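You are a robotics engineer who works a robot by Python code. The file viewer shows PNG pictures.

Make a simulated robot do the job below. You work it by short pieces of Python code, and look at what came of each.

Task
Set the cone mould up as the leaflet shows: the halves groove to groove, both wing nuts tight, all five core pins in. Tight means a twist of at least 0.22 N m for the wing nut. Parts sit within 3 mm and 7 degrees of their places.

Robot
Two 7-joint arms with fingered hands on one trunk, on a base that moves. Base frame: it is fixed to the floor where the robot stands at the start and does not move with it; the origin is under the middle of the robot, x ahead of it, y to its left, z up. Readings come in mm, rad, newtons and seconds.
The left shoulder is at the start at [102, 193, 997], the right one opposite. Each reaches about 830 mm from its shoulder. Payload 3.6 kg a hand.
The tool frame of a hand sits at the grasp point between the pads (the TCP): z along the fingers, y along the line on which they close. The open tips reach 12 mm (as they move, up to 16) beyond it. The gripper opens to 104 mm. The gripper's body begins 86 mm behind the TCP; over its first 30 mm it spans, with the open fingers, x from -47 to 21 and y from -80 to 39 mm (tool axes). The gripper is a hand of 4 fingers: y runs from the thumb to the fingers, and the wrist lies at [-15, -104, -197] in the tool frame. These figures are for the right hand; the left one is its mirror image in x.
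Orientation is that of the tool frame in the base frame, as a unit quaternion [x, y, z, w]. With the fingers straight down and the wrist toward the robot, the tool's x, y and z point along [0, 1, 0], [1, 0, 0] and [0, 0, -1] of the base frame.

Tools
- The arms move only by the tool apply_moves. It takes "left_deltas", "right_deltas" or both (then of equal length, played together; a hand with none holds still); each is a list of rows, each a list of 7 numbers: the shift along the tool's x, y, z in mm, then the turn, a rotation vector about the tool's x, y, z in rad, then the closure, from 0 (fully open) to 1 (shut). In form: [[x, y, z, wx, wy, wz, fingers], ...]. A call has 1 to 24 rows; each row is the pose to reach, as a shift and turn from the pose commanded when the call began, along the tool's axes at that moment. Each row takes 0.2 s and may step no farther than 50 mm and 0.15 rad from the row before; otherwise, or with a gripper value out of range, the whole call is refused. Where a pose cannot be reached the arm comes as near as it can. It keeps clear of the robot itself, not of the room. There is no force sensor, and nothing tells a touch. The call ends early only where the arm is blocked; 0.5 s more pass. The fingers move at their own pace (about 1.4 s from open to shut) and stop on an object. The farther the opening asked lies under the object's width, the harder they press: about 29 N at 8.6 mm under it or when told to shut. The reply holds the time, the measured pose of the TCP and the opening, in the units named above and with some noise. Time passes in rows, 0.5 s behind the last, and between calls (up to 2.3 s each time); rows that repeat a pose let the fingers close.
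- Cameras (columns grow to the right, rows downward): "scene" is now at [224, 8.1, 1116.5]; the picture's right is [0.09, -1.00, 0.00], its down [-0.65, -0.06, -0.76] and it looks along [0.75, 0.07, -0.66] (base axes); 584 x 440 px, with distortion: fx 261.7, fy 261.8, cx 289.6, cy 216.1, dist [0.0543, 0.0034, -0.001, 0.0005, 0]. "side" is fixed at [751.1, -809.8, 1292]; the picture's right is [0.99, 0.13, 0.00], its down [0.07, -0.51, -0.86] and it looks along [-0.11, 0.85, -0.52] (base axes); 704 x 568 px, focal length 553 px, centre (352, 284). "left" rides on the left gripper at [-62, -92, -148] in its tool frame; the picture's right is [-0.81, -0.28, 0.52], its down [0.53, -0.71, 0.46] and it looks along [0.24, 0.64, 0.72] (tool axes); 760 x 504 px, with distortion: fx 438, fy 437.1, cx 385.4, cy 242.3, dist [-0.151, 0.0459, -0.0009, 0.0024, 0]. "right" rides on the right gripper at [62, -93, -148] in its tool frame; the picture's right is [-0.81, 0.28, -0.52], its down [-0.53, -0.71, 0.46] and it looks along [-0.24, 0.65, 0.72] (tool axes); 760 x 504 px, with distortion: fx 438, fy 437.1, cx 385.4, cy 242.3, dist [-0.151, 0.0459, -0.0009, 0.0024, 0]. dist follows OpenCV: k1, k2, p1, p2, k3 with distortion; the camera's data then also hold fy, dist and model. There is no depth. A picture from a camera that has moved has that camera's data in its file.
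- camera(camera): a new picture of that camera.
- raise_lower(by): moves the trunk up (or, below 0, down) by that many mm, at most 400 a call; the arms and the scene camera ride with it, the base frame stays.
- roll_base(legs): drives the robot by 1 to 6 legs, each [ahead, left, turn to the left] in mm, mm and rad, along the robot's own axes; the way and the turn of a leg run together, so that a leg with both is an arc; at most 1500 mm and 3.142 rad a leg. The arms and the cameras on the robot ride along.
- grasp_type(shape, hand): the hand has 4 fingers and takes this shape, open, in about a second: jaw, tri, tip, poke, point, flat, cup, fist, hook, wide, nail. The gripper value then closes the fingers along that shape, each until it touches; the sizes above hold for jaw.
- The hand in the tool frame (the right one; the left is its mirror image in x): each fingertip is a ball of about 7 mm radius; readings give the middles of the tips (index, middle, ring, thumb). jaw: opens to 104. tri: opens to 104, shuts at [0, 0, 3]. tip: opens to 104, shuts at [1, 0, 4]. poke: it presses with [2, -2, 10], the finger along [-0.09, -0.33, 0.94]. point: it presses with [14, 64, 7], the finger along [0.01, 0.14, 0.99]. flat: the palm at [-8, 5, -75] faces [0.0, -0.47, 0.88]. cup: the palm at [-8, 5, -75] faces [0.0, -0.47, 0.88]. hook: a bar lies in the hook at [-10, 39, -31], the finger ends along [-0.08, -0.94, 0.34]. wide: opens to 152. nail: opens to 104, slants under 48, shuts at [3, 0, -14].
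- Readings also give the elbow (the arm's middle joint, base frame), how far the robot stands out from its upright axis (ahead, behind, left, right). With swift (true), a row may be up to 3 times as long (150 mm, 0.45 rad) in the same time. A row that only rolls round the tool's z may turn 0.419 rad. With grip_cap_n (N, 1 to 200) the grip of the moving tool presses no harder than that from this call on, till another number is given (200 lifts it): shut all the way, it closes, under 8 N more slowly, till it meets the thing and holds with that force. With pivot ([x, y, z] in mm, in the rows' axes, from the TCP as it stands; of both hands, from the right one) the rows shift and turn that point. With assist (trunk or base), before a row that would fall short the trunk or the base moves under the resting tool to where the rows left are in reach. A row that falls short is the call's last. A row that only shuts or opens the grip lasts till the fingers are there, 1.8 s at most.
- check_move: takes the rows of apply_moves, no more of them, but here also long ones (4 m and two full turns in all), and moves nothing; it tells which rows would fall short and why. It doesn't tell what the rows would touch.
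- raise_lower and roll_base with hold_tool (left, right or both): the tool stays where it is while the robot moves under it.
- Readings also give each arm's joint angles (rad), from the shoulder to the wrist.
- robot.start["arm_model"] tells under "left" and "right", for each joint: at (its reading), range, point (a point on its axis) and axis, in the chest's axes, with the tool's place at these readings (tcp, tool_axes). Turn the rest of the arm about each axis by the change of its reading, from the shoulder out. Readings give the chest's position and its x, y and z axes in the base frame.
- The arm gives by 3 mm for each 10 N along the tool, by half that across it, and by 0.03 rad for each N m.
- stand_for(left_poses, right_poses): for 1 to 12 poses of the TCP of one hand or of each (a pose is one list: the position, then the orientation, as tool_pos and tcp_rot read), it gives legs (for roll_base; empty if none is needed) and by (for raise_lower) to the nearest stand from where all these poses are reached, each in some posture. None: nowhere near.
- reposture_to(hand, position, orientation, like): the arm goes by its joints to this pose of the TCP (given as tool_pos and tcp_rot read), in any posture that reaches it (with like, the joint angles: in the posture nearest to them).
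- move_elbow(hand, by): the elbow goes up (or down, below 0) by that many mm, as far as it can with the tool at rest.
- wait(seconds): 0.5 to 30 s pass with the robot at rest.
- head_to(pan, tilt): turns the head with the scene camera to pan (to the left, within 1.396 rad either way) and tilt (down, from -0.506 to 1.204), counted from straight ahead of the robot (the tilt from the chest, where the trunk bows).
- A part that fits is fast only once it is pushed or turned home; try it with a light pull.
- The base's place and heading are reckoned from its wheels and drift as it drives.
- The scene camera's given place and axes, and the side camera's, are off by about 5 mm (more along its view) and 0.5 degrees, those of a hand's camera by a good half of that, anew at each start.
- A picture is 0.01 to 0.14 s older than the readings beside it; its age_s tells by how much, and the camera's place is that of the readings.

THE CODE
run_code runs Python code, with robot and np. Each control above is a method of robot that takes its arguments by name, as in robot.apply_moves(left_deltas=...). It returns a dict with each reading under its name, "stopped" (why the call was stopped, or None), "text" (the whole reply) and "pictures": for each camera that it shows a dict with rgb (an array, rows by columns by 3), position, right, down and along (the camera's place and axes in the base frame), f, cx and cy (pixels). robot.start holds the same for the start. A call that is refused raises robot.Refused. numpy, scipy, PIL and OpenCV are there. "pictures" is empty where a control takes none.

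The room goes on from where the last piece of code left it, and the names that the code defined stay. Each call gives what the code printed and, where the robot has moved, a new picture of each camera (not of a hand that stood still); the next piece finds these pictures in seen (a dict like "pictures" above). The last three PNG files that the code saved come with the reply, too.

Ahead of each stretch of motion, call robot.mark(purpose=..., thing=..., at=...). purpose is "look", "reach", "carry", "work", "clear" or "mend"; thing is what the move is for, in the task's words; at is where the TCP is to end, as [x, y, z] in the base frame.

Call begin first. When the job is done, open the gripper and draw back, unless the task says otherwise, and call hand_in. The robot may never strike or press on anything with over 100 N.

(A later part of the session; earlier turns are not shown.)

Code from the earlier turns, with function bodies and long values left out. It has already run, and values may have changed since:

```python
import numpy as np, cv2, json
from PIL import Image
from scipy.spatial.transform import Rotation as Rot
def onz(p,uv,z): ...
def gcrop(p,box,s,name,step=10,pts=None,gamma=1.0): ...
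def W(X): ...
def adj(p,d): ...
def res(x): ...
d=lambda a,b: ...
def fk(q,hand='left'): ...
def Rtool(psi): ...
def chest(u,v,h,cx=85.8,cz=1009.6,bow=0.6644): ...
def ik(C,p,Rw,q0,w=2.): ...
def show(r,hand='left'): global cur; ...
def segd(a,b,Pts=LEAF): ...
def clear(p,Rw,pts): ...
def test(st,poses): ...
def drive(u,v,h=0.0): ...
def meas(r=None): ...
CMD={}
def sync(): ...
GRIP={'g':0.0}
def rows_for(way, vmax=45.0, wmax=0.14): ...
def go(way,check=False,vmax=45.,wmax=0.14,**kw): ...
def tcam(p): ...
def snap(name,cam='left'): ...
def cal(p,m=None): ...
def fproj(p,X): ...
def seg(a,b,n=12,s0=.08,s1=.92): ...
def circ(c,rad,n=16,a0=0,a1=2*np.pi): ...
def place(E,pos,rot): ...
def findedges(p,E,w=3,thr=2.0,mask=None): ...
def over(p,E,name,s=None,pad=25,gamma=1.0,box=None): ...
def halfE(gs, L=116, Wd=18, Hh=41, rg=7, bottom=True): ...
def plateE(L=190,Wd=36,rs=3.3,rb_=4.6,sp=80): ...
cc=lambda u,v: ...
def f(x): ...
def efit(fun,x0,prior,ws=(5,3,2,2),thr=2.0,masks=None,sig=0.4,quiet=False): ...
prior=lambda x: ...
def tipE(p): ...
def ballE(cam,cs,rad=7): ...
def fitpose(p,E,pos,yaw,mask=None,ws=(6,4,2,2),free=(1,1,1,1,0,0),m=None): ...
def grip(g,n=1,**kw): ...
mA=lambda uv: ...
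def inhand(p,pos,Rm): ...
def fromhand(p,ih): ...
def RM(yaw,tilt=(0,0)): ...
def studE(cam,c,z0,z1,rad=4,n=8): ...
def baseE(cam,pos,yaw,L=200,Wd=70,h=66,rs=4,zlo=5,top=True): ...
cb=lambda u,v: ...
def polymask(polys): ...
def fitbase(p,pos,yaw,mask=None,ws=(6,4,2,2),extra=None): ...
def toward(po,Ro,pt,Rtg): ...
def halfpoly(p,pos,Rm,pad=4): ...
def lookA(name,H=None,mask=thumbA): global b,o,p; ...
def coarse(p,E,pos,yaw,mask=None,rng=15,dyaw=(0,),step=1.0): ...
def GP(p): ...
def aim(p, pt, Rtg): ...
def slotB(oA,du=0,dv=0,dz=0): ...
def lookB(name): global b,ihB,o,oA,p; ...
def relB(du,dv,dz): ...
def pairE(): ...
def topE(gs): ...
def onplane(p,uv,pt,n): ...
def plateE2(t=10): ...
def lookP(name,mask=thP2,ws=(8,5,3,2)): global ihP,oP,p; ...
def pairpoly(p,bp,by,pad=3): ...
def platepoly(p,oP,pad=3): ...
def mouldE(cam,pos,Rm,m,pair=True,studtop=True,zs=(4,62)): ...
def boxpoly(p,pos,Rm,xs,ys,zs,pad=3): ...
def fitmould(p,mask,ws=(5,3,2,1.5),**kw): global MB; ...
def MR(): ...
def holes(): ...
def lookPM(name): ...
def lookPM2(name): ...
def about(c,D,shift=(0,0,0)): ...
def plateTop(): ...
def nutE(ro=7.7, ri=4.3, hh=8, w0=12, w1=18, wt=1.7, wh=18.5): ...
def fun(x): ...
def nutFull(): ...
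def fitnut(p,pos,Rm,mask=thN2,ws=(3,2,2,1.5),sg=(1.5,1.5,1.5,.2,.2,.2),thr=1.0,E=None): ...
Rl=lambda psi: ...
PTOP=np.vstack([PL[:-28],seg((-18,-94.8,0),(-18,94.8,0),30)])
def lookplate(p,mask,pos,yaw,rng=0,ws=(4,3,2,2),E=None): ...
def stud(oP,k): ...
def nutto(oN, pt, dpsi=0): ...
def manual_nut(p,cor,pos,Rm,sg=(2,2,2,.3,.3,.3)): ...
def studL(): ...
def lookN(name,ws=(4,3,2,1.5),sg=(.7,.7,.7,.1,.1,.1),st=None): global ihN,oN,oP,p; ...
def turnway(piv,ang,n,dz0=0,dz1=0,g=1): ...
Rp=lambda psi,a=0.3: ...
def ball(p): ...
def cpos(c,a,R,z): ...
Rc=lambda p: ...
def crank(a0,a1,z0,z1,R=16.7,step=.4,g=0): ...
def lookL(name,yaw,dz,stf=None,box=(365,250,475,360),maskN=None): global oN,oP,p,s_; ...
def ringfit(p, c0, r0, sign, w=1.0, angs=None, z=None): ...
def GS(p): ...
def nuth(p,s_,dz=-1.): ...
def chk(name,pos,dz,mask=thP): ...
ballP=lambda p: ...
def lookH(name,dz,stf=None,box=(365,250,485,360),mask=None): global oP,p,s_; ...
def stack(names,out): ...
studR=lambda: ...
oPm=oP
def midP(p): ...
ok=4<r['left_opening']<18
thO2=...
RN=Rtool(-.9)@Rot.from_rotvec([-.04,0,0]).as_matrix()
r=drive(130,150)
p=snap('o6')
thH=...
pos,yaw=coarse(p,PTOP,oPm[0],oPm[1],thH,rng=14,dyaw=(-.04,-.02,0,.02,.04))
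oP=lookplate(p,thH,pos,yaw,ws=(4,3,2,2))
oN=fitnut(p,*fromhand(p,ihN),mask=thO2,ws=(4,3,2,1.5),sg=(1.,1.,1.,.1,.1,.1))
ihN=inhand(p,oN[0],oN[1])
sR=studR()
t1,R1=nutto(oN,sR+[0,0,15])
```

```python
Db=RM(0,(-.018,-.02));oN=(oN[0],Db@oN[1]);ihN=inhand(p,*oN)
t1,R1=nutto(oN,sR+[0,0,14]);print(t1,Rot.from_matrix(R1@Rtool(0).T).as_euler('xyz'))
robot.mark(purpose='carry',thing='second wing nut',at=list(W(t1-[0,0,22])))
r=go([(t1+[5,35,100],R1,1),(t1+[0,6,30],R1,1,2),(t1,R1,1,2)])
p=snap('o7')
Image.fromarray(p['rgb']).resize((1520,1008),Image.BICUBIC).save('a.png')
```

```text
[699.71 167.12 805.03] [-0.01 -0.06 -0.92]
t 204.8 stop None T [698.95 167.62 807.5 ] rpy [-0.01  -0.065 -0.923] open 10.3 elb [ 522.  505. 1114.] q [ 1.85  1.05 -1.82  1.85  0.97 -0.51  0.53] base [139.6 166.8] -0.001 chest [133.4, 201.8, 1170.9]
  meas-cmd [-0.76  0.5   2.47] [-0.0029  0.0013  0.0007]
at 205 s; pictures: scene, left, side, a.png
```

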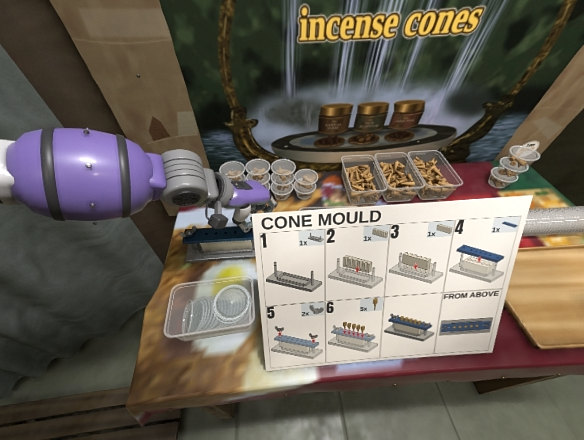

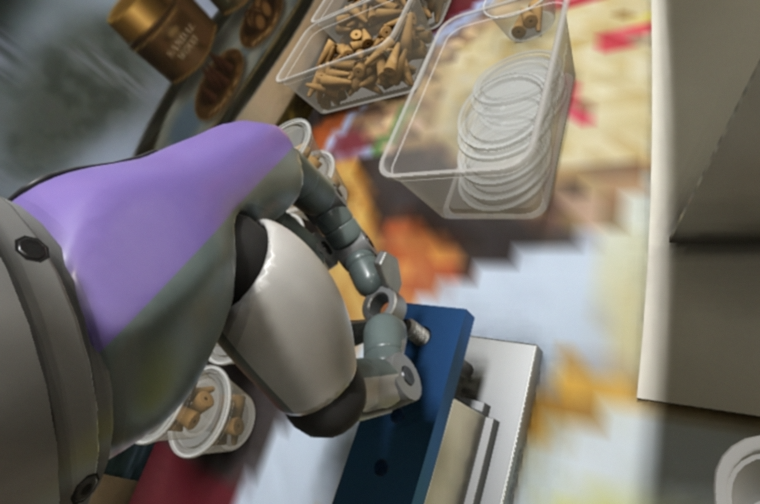

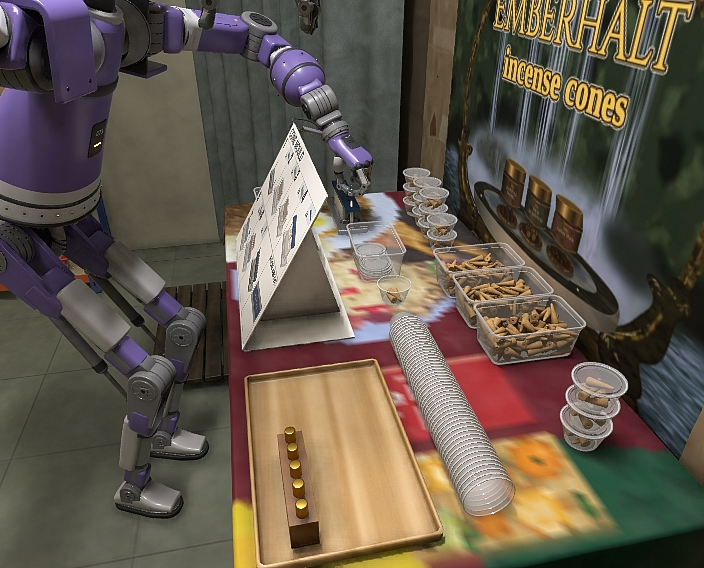

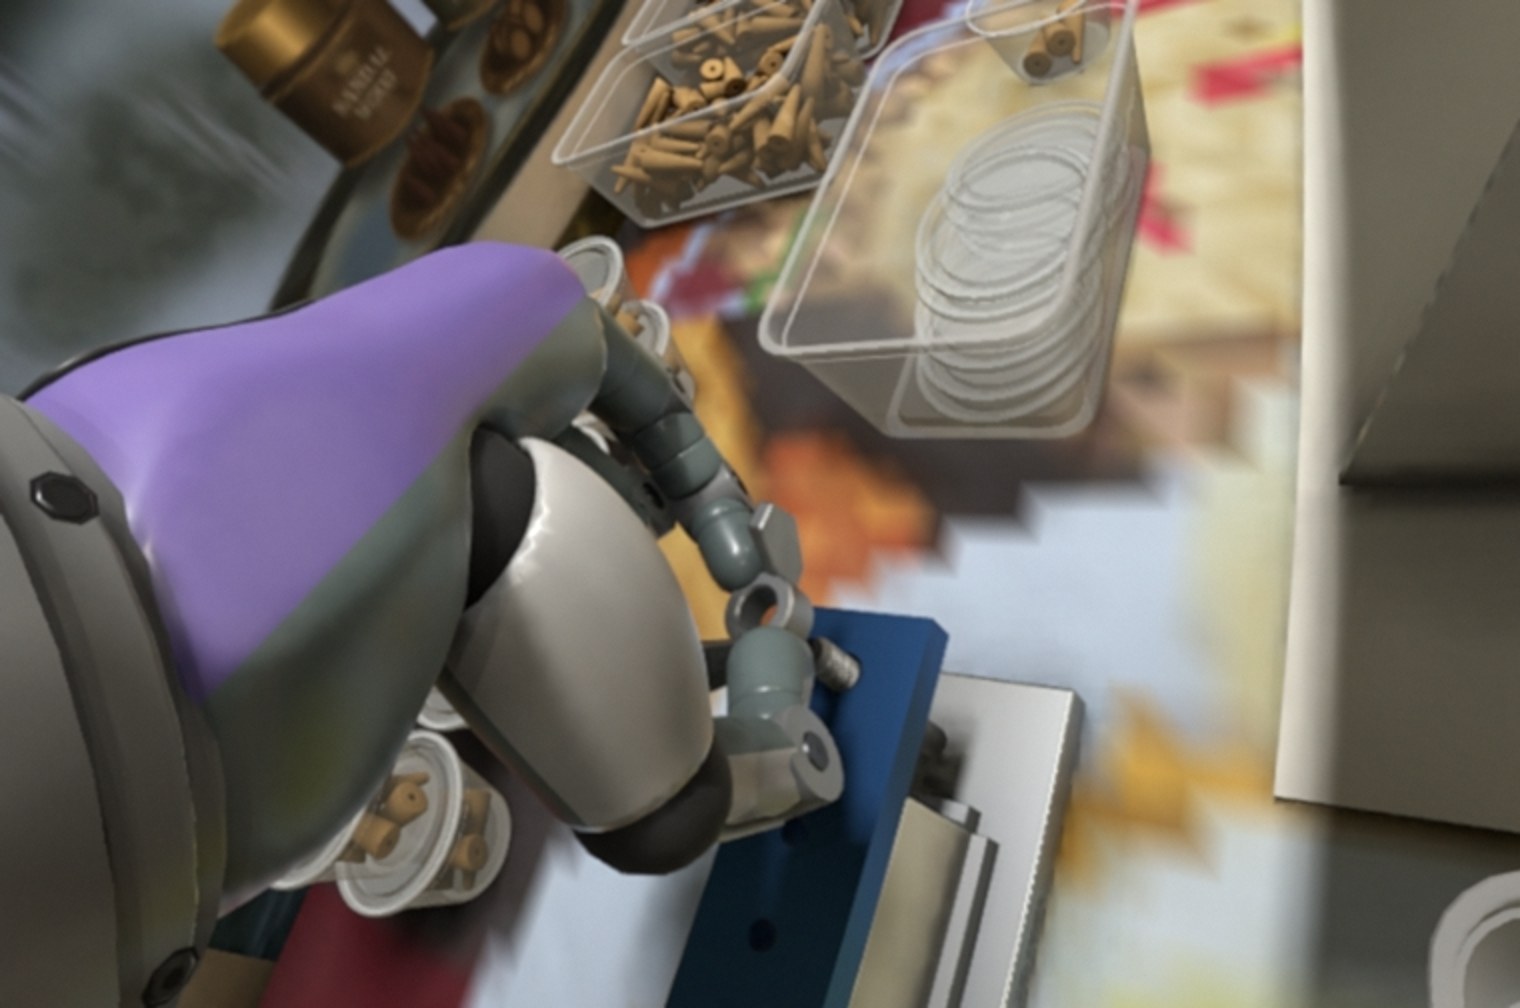

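```python
thH=polymask([[(0,170),(150,150),(250,115),(300,135),(400,245),(409,320),(409,350),(426,375),(420,405),(370,425),(340,442),(200,420),(110,460),(110,504),(0,504)]])
def lookR(name,ws=(6,4,3,2),box=(340,240,480,380)):
    global p,oN,oP,ihN
    p=snap(name) if name else p
    oN=fitnut(p,*fromhand(p,ihN),mask=thO2,ws=(3,2,1.5),sg=(.7,.7,.7,.05,.05,.05))
    oP=lookplate(p,thH,oP[0],oP[1],ws=ws)
    s=studR();print('nut-stud',oN[0]-s,'by ih',fromhand(p,ihN)[0]-s,p['tips'])
    over(p,np.vstack([oN[2],circ(s,3.,16),circ(s-[0,0,14.1],4.,16),oP[3][0][1]]),'a.png',gamma=.7,box=box)
oP=(np.array([696.,241.5,786.8]),-.025)
lookR(None)
print('tub',onz(p,(385,175),785),onz(p,(520,172),785))
ps=snap('o7s','side');gcrop(ps,(320,165,380,235),14,'b.png',gamma=.8)
```

```text
n 51 med px 0.286
 nut [694.36 163.22 815.75] zxy [-0.177 -0.     0.019] sd [0.28 0.17 0.34 0.01 0.01 0.01] in grasp [-4.75 -2.82 -6.21]
n 36 med px 0.16
 pos [695.93 242.91 787.66] yaw -0.0176 tilt -0.0000 0.0000 sd [0.176 0.056 0.235 0.002 0.    0.   ]
nut-stud [-0.39 -0.24 13.99] by ih [-0.66 -0.35 14.82] [[-3.6, 10.6, -13.8], [8.3, -1.5, -58.4], [25.2, -3.6, -65.7], [-2.6, -14.2, -14.5]]
tub [753.66  63.67 785.  ] [665.73  72.63 785.  ]
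at 205 s; pictures: a.png, b.png
```

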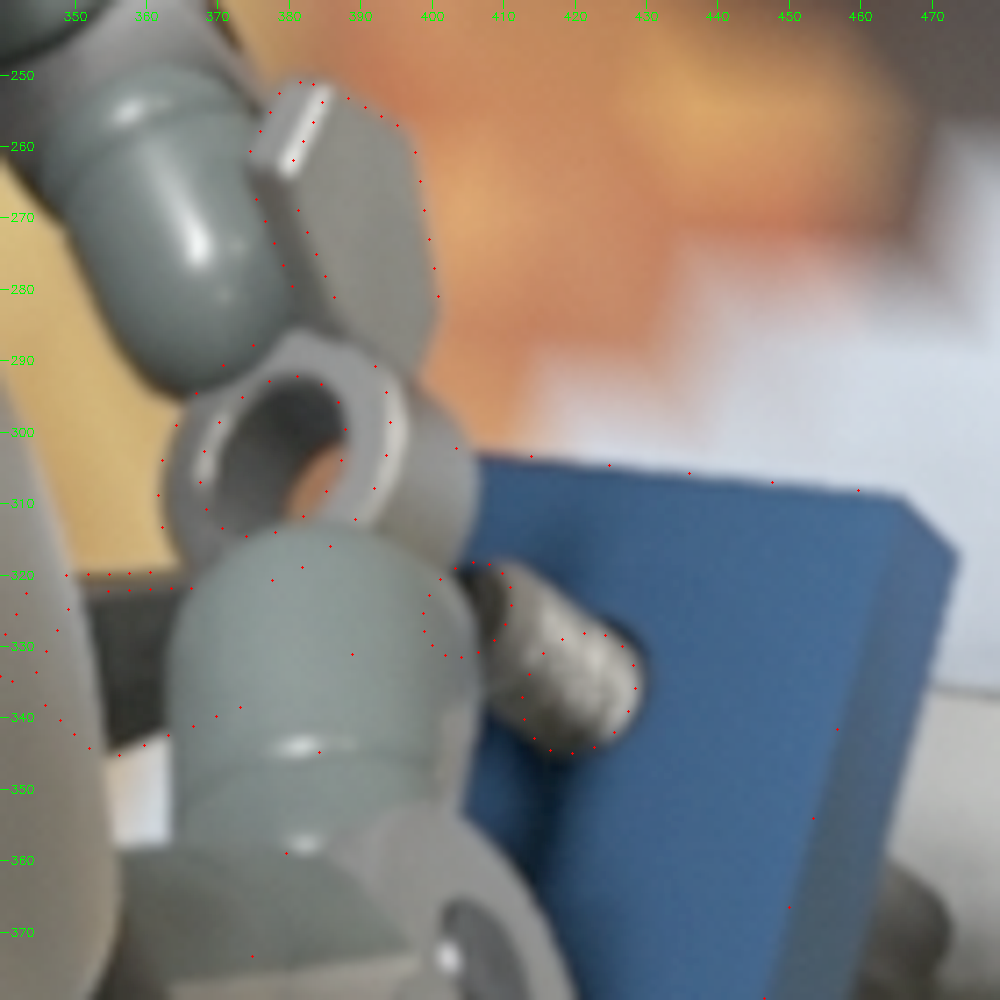

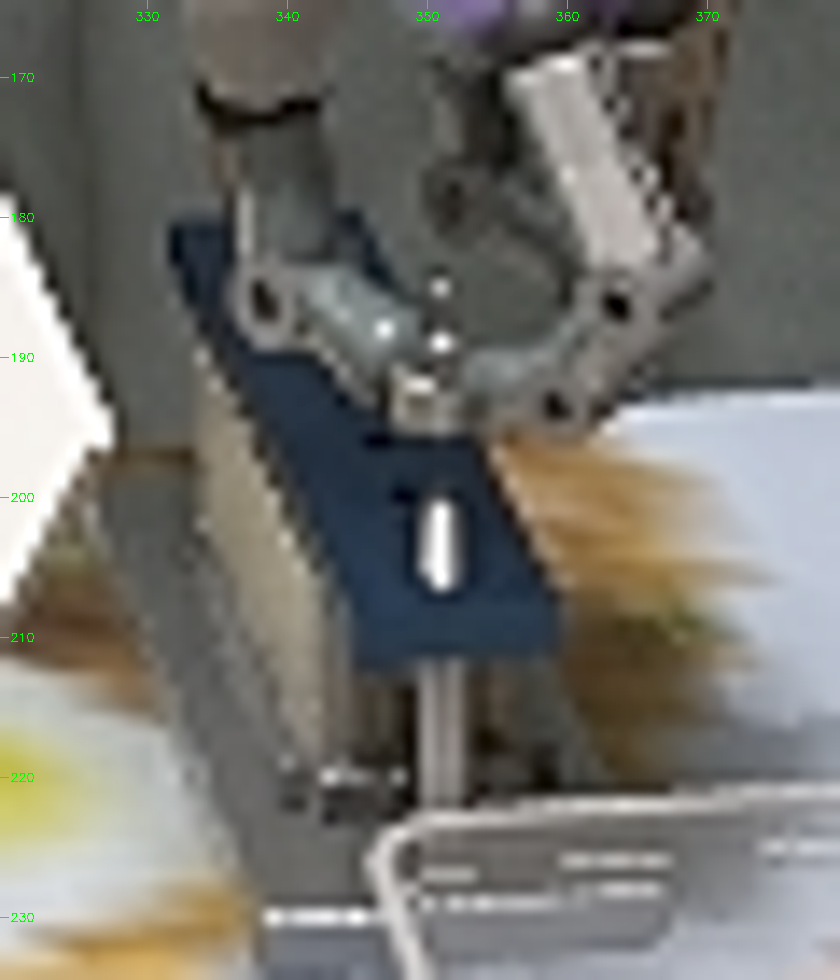

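```python
ihN=inhand(p,oN[0],oN[1])
t1=CMD['p']+[.4,.3,-17]
r=go([(t1+[0,0,6],CMD['R'],1,1),(t1,CMD['R'],1,3)])
lookR('o8')
```

```text
t 205.9 stop None T [698.4  166.96 789.6 ] rpy [-0.01  -0.065 -0.923] open 10.3 elb [ 522.  503. 1103.] q [ 1.8   1.03 -1.82  1.82  0.92 -0.48  0.55] base [139.6 166.8] -0.001 chest [133.4, 201.8, 1170.9]
  meas-cmd [-1.71 -0.46  1.57] [-0.0029  0.0013  0.0007]
n 50 med px 0.289
 nut [693.45 164.95 797.9 ] zxy [-0.185 -0.009  0.003] sd [0.29 0.17 0.34 0.01 0.01 0.01] in grasp [-4.19 -2.41 -5.94]
n 29 med px 0.182
 pos [695.29 244.81 787.87] yaw -0.0172 tilt -0.0000 0.0000 sd [0.18  0.059 0.226 0.002 0.    0.   ]
nut-stud [-0.69 -0.41 -4.07] by ih [-1.4  -0.4  -3.82] [[-3.6, 10.6, -13.8], [8.3, -1.5, -58.4], [25.2, -3.6, -65.7], [-2.6, -14.2, -14.5]]
at 206 s; pictures: scene, left, side, a.png
```

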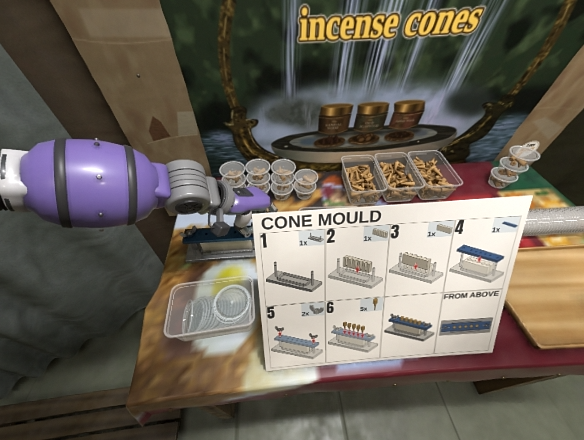

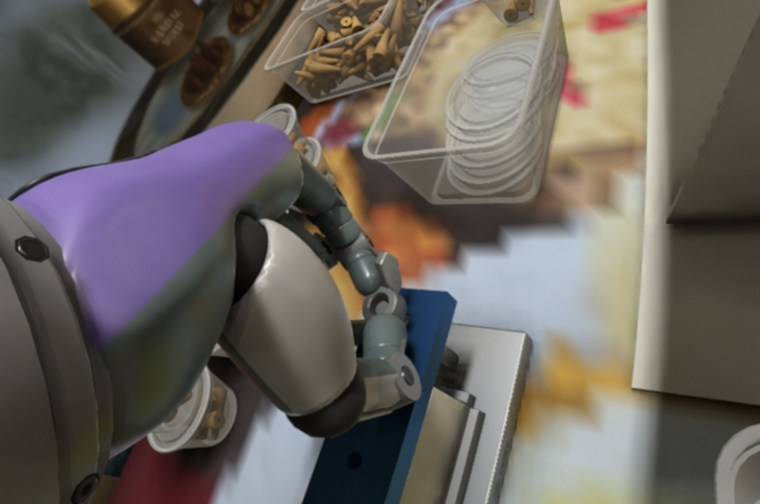

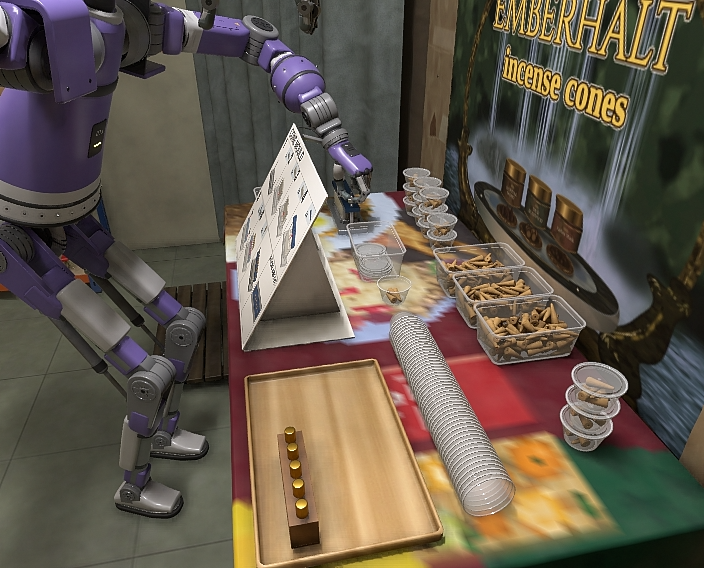

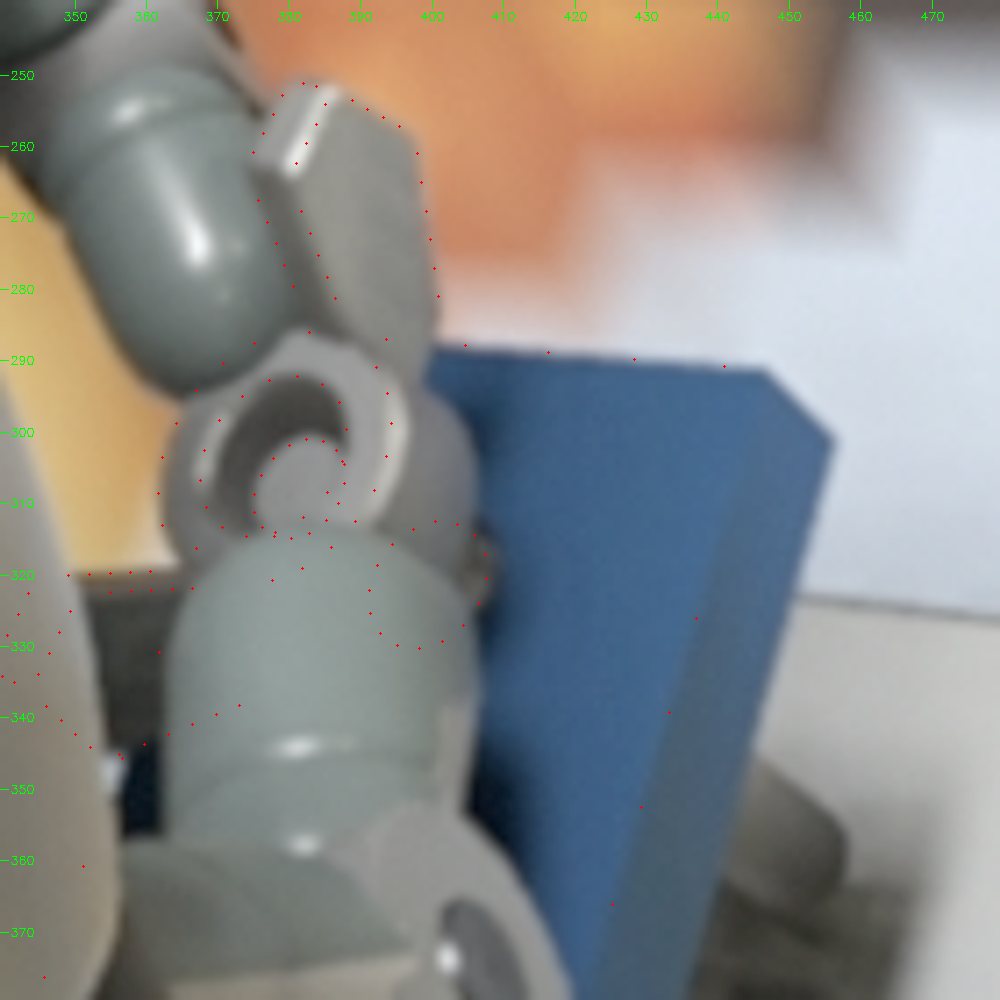

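```python
t1=CMD['p']+[.5,.3,-6.3]
r=go([(t1,CMD['R'],1,2)])
lookR('o9')
piv=CMD['p']+CMD['R']@np.array([-3.9,-2.0,-5.9]);print(piv)
go(turnway(piv,-2.0,14,0,-.4),check=True)
```

```text
t 206.6 stop None T [700.19 168.14 784.5 ] rpy [-0.013 -0.066 -0.923] open 10.2 elb [ 522.  502. 1105.] q [ 1.78  1.02 -1.81  1.8   0.91 -0.47  0.56] base [139.64 166.89] -0.001 chest [133.0, 201.8, 1170.9]
  meas-cmd [-0.42  0.42  2.77] [-0.0052  0.003   0.0007]
n 55 med px 0.265
 nut [693.99 164.46 791.83] zxy [-0.183  0.008  0.021] sd [0.3  0.18 0.35 0.01 0.01 0.01] in grasp [-3.66 -2.28 -6.23]
n 29 med px 0.203
 pos [695.26 244.13 786.31] yaw -0.0171 tilt -0.0000 0.0000 sd [0.181 0.061 0.226 0.002 0.    0.   ]
nut-stud [-0.14 -0.22 -8.57] by ih [-1.33 -0.45 -8.62] [[-3.6, 10.6, -13.8], [8.3, -1.5, -58.4], [25.2, -3.6, -65.7], [-2.6, -14.2, -14.5]]
[696.1  167.29 787.52]
Traceback (most recent call last):
  File "code111", line 5, in <module>
    go(turnway(piv,-2.0,14,0,-.4),check=True)
    ~~^^^^^^^^^^^^^^^^^^^^^^^^^^^^^^^^^^^^^^^
  File "code10", line 28, in go
    print(len(rows),robot.check_move(left_deltas=rows)['text']);return
                    ~~~~~~~~~~~~~~~~^^^^^^^^^^^^^^^^^^
Refused: the rows must be a list of 1 to 24 entries
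at 207 s; pictures: scene, left, side, a.png
```

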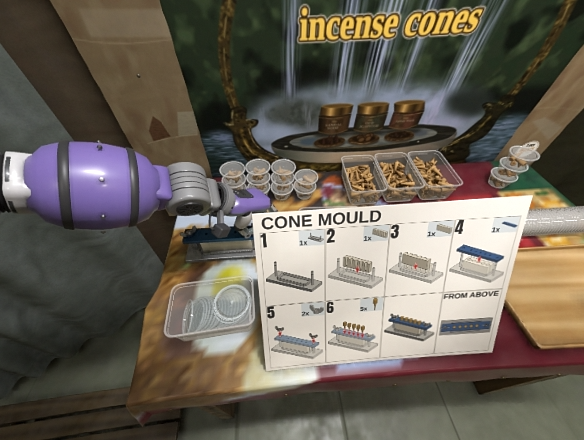

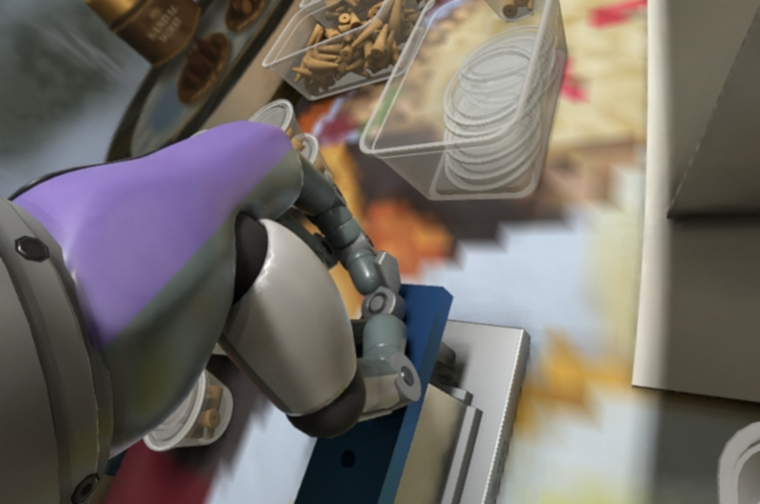

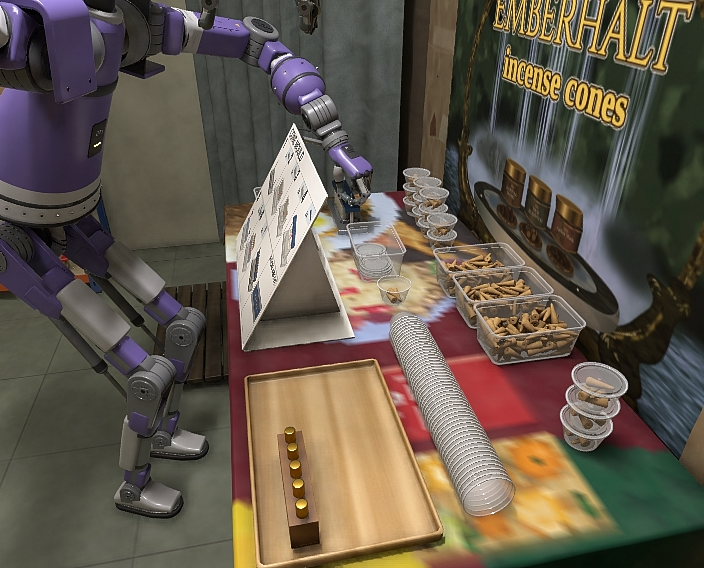

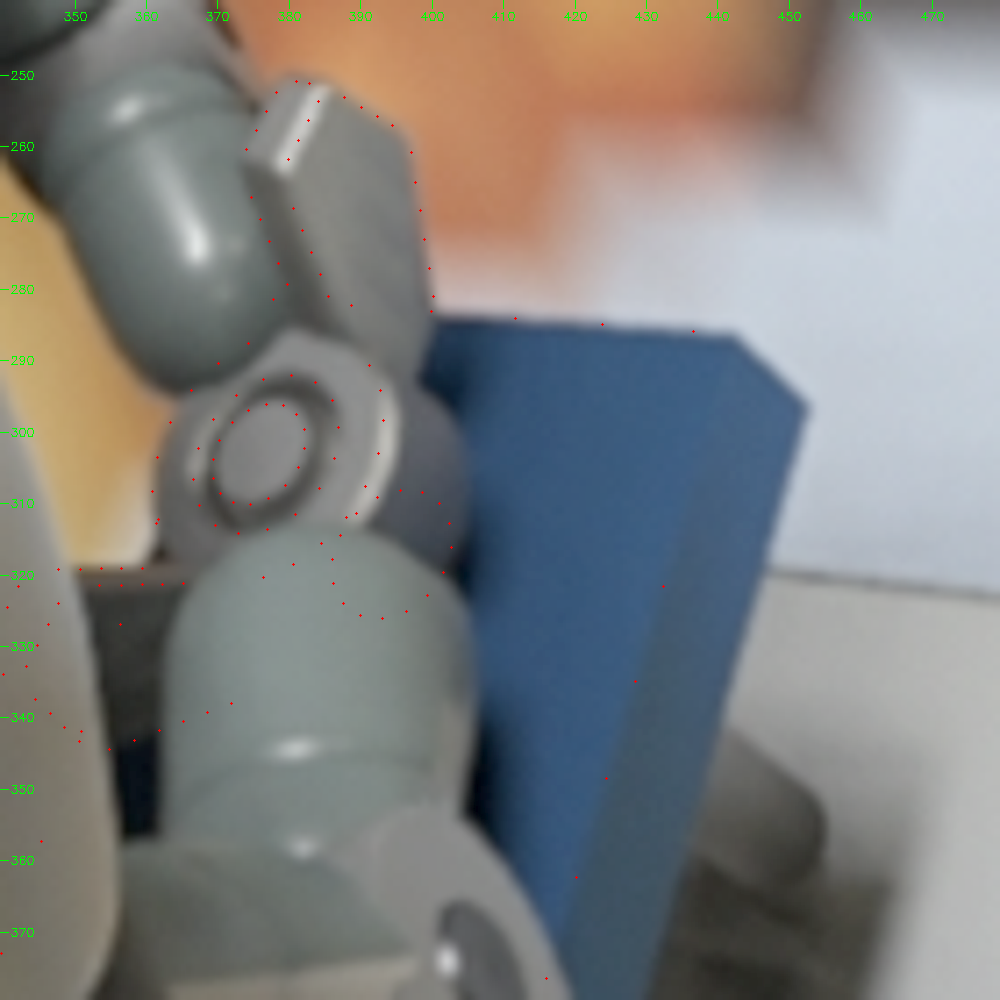

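```python
way=turnway(piv,-1.9,14,0,-.4)
rows=rows_for(way)[0];txt=robot.check_move(left_deltas=rows)['text'];print(txt)
if 'every row is in reach' in txt:
    robot.mark(purpose='work',thing='second wing nut',at=list(W(way[-1][0])))
    r=go(way)
    lookR('o10',ws=(8,6,4,3,2),box=(340,240,520,400))
```

```text
every row is in reach
left fingertips at the last pose, as now bent (base frame): [[591.0, 379.0, 797.0], [611.0, 378.0, 841.0], [623.0, 367.0, 848.0], [611.0, 394.0, 796.0]]
t 209.9 stop None T [693.04 163.43 784.8 ] rpy [-0.007 -0.066 -2.828] open 10.3 elb [ 574.  316. 1072.] q [ 1.78  0.4  -1.67  0.67  2.12 -1.68 -2.27] base [139.6 166.8] -0.001 chest [133.8, 201.8, 1169.9]
  meas-cmd [-2.02  0.55  3.47] [-0.0006  0.0027 -0.0039]
n 38 med px 0.328
 nut [692.61 167.5  790.93] zxy [-2.169  0.052 -0.075] sd [0.3  0.28 0.44 0.01 0.01 0.02] in grasp [-4.22 -3.32 -6.67]
n 99 med px 0.123
 pos [693.68 246.34 786.87] yaw -0.0172 tilt 0.0000 0.0000 sd [0.06  0.026 0.101 0.001 0.    0.   ]
nut-stud [  0.08   0.61 -10.04] by ih [ -0.59   0.95 -10.47] [[-3.6, 10.6, -13.8], [8.3, -1.5, -58.4], [25.2, -3.6, -65.7], [-4.8, -14.8, -14.6]]
at 210 s; pictures: scene, left, side, a.png
```

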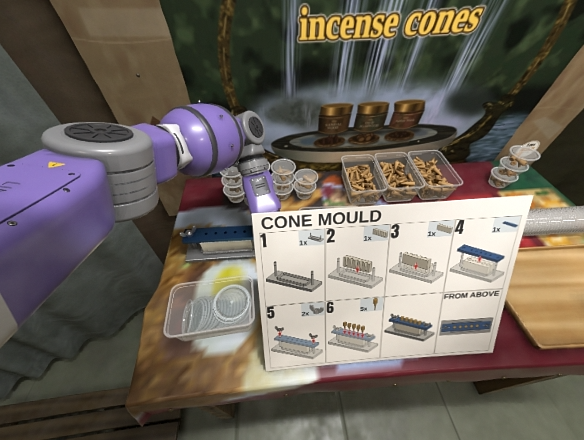

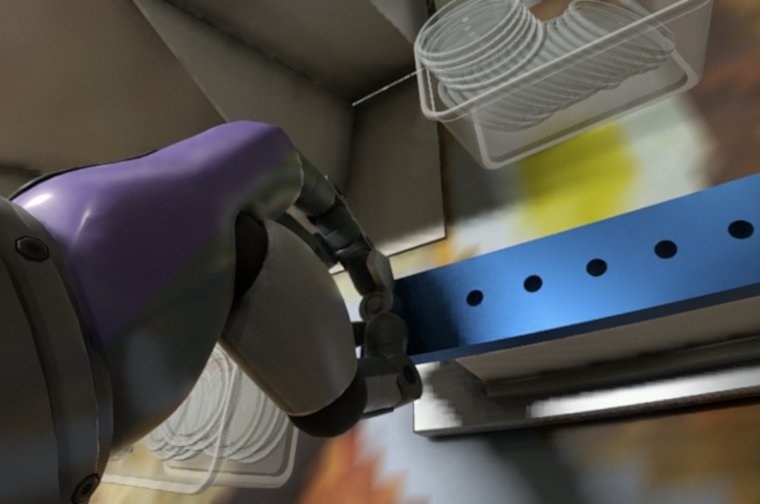

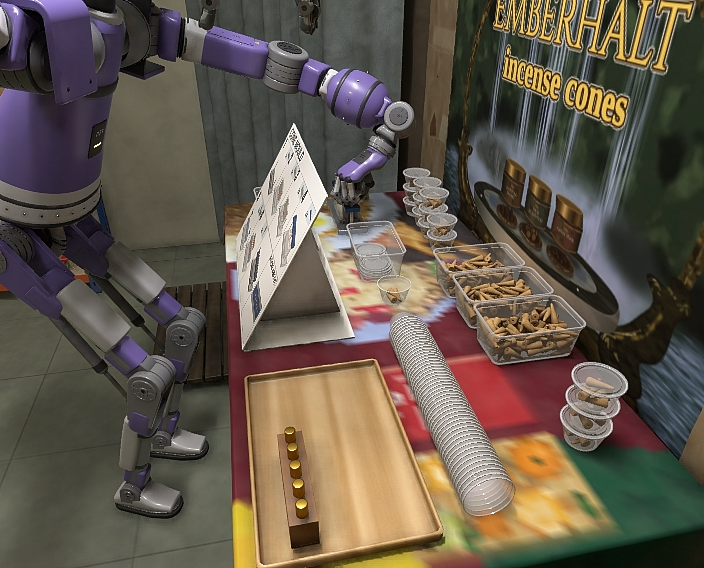

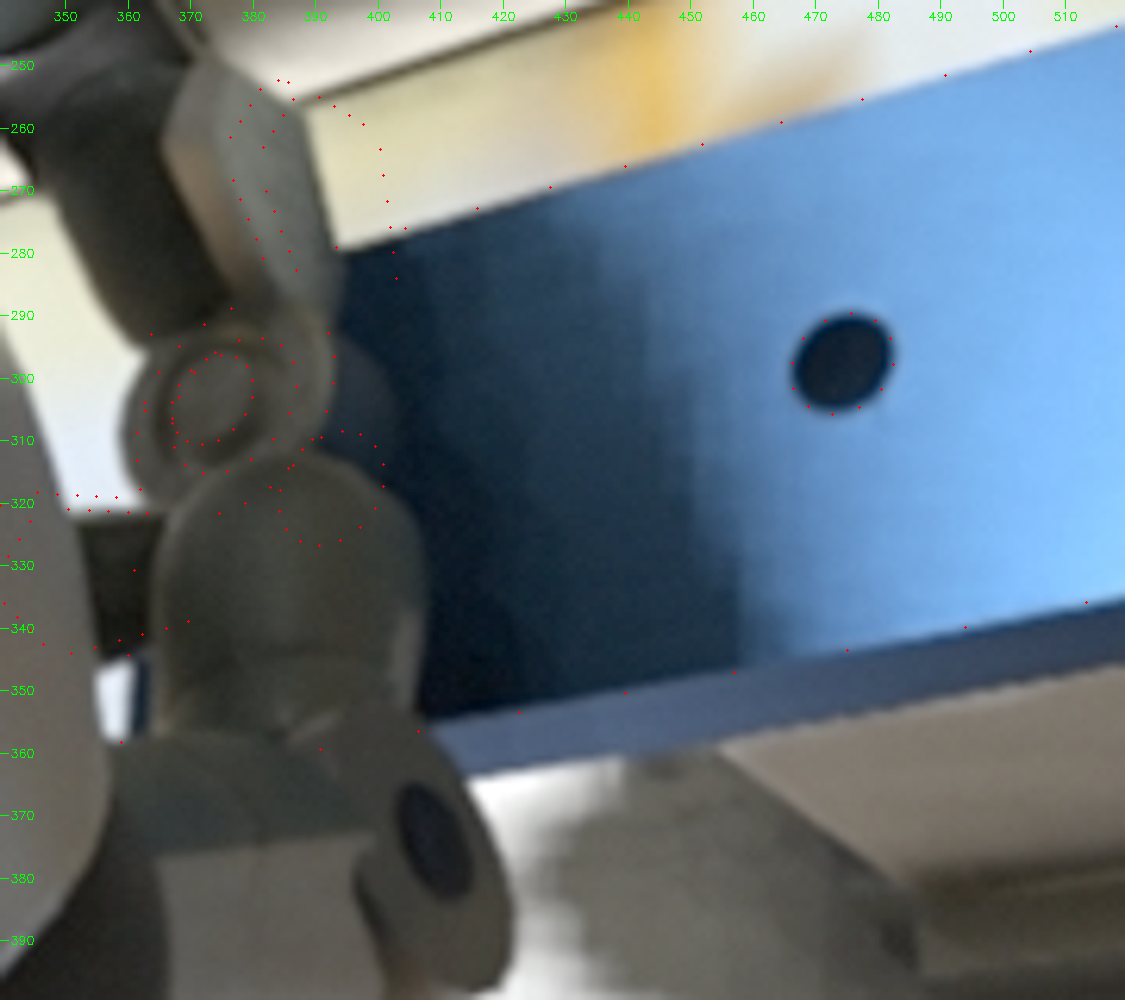

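```python
RK=Rp(-1.15,.1)
pz=CMD['p'].copy()
D=Rot.from_euler('z',.14).as_matrix()
w1=(piv+D@(CMD['p']-piv)+[0,0,2.5],D@CMD['R'],.74,1)
w2=(w1[0]+[0,0,26],Rot.from_euler('z',.12).as_matrix()@w1[1],.72,2)
t3=np.array([700.,170,848])
robot.mark(purpose='reach',thing='second wing nut',at=list(W(t3)))
r=go([(pz+[0,0,1.5],CMD['R'],.76,1),w1,w2,(t3,RK,.6)])
r=robot.grasp_type(shape='poke',hand='left');show(r);GRIP['g']=0
p=snap('d0');print(p['tips'])
Image.fromarray(p['rgb']).resize((1520,1008),Image.BICUBIC).save('a.png')
```

```text
t 213.4 stop None T [699.07 169.48 849.2 ] rpy [-0.003  0.1   -1.148] open 41.1 elb [ 540.  485. 1161.] q [ 2.11  0.97 -1.97  1.77  1.53 -0.66 -0.02] base [139.6 166.8] -0.001 chest [133.1, 202.7, 1172.1]
  meas-cmd [-0.93 -0.52  1.2 ] [-0.001   0.0029  0.0021]
t 215.0 stop None T [698.82 169.36 849.2 ] rpy [-0.002  0.098 -1.153] open 0.0 elb [ 540.  483. 1158.] q [ 2.11  0.97 -1.97  1.77  1.54 -0.66 -0.02] base [139.6 166.8] -0.001 chest [133.1, 202.7, 1172.1]
[[-1.7, 4.6, 4.3], [9.6, -3.9, -44.7], [24.1, -6.4, -52.5], [-11.5, -0.3, -38.2]]
at 215 s; pictures: scene, left, side, a.png
```

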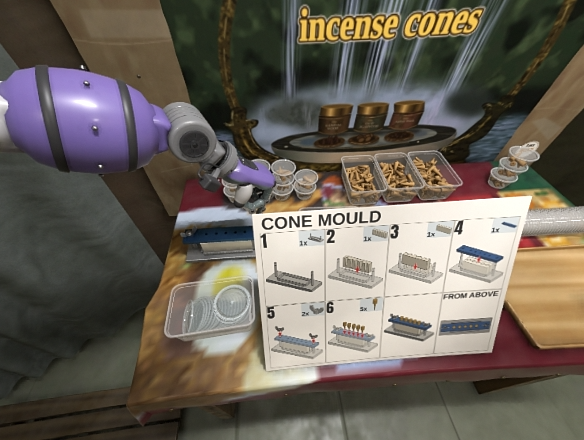

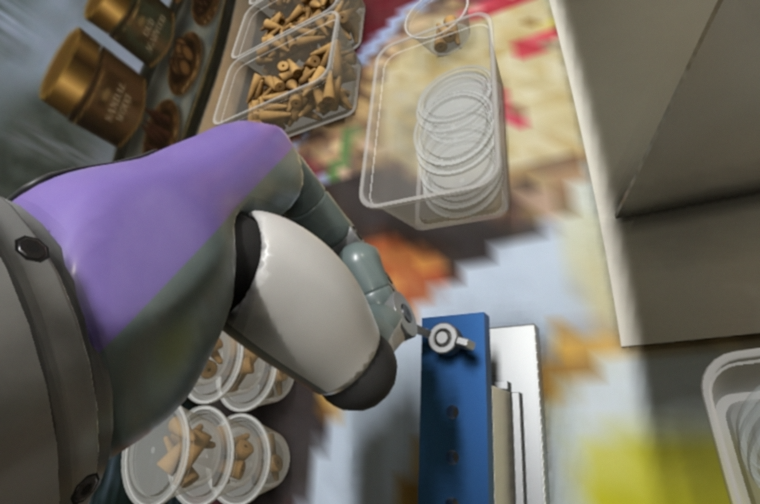

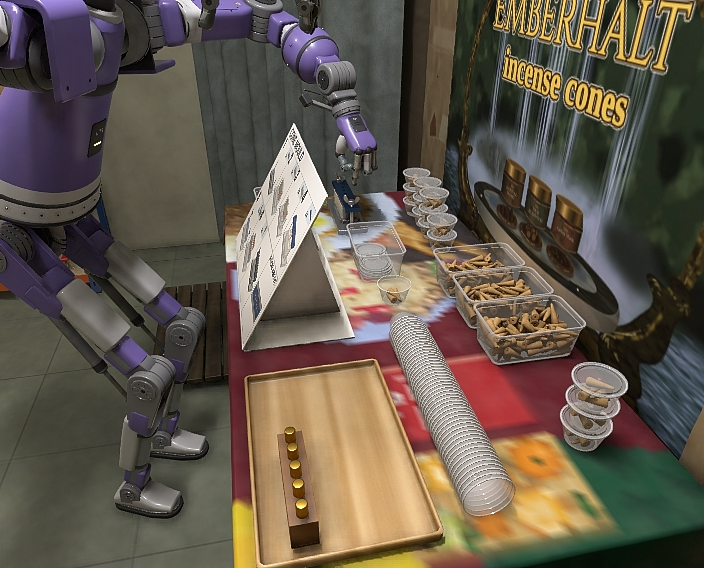

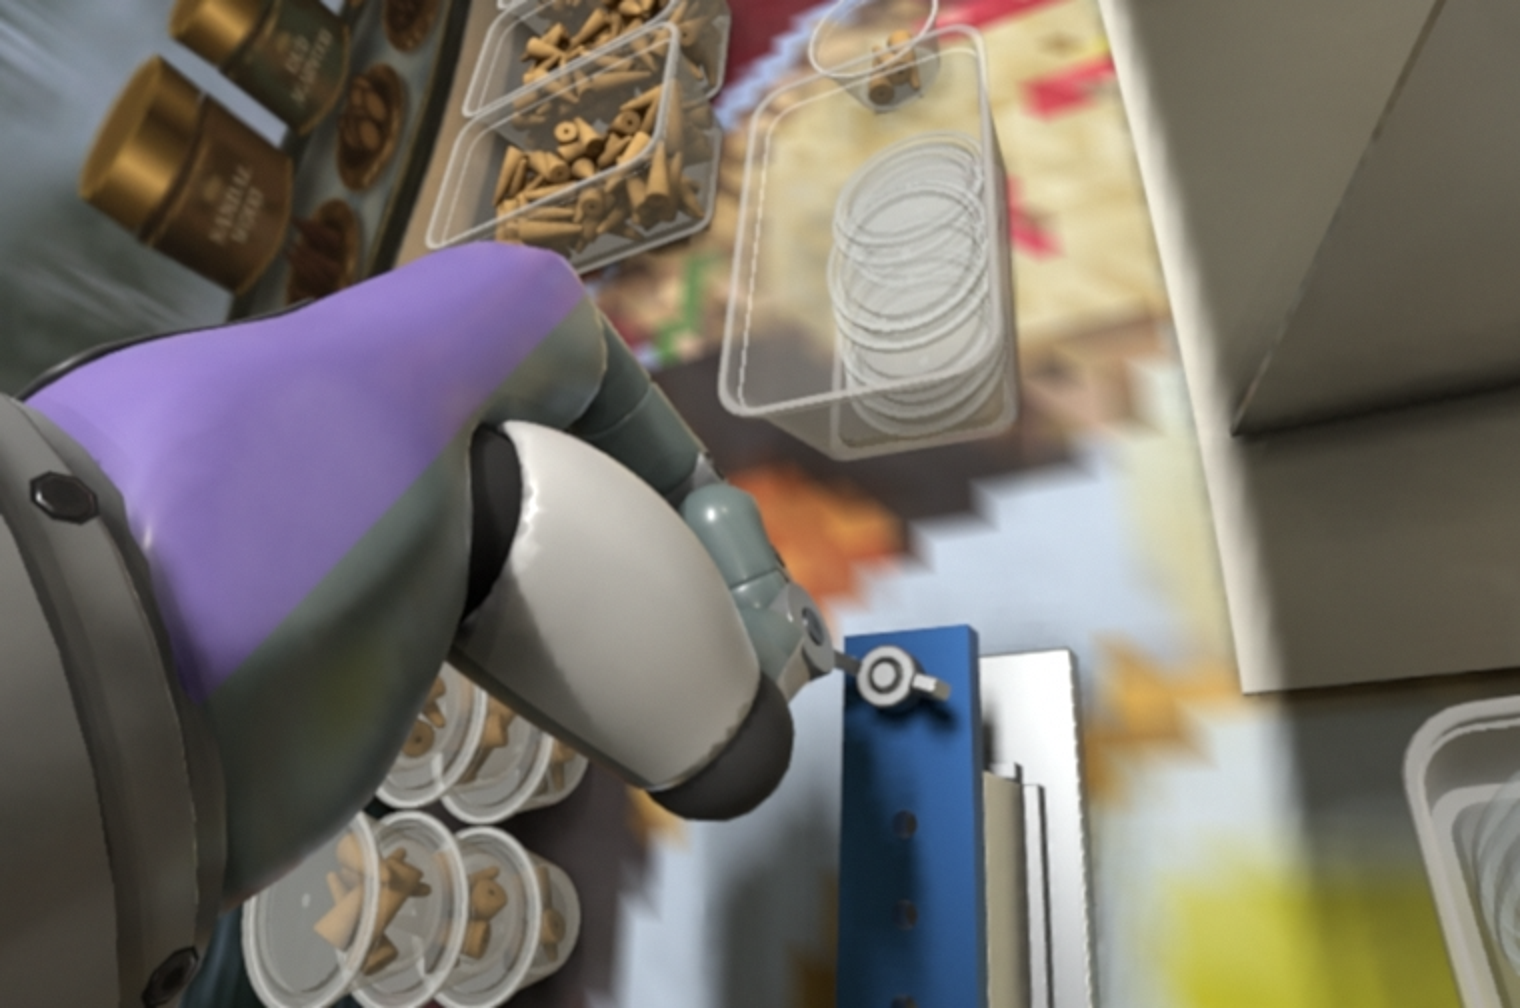

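```python
thQ=polymask([[(0,90),(150,150),(250,115),(300,135),(400,280),(420,310),(450,315),(480,335),(480,360),(420,360),(400,400),(380,420),(0,504)]])
oP=lookplate(p,thQ,np.array([694.5,244.5,786.8]),-.017,ws=(6,4,3,2,2))
s_=nuth(p,studR(),-.8);print(s_-studR())
oN=fitnut(p,s_+[0,0,-8.8],RM(-1.9),mask=None,ws=(4,3,2,1.5),sg=(.3,.3,1.,.01,.01,.3))
over(p,np.vstack([oN[2],oP[3][0][1]]),'a.png',box=(400,295,510,430),s=7,gamma=.8)
s_[2]=801.
cC=CMD['p']+0.5*(meas()[0]-CMD['p'])-(ballP(p)-s_);print(cC)
way=[(cpos(cC,1.0,16.3,cC[2]+24),RK,0,2),(cpos(cC,1.0,16.3,cC[2]+5),RK,0,2)]
robot.mark(purpose='reach',thing='second wing nut',at=list(W(way[-1][0])))
r=go(way)
p=snap('d1');print(p['tips'])
gcrop(p,(350,230,500,380),6,'b.png',gamma=.8,pts=fproj(p,np.array([ballP(p),s_])));print(ballP(p)-s_)
```

```text
n 49 med px 0.12
 pos [696.9  243.82 786.38] yaw -0.0186 tilt -0.0000 0.0000 sd [0.152 0.067 0.357 0.002 0.    0.   ]
stud [695.57 164.12 800.48] r 3.10 res 0.033 | nut bottom above plate: inner (np.float64(5.23), array([-0.05, -0.08]), np.float64(4.75), np.float64(0.036), 48) outer (np.float64(5.36), array([0.04, 0.06]), np.float64(7.57), np.float64(0.065), 48) slope 0.47
[-0.07 -0.25  0.  ]
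n 85 med px 0.271
 nut [695.43 164.28 792.19] zxy [-1.925  0.008  0.016] sd [0.2  0.12 0.48 0.01 0.01 0.  ] in grasp [-4.96  4.81 57.83]
[697.49 169.16 802.9 ]
t 216.2 stop None T [704.43 183.92 811.1 ] rpy [-0.003  0.1   -1.155] open 0.0 elb [ 539.  481. 1143.] q [ 2.05  0.96 -2.01  1.7   1.56 -0.57 -0.1 ] base [139.6 166.8] -0.001 chest [132.5, 201.7, 1170.1]
  meas-cmd [-1.86  1.05  3.2 ] [-0.0011  0.0032 -0.0042]
[[-2.3, 1.2, 3.0], [9.0, -3.6, -46.5], [24.6, -5.8, -54.4], [-7.1, -3.3, -40.7]]
[ 6.93 14.45  6.42]
at 216 s; pictures: scene, left, side, a.png, b.png
```

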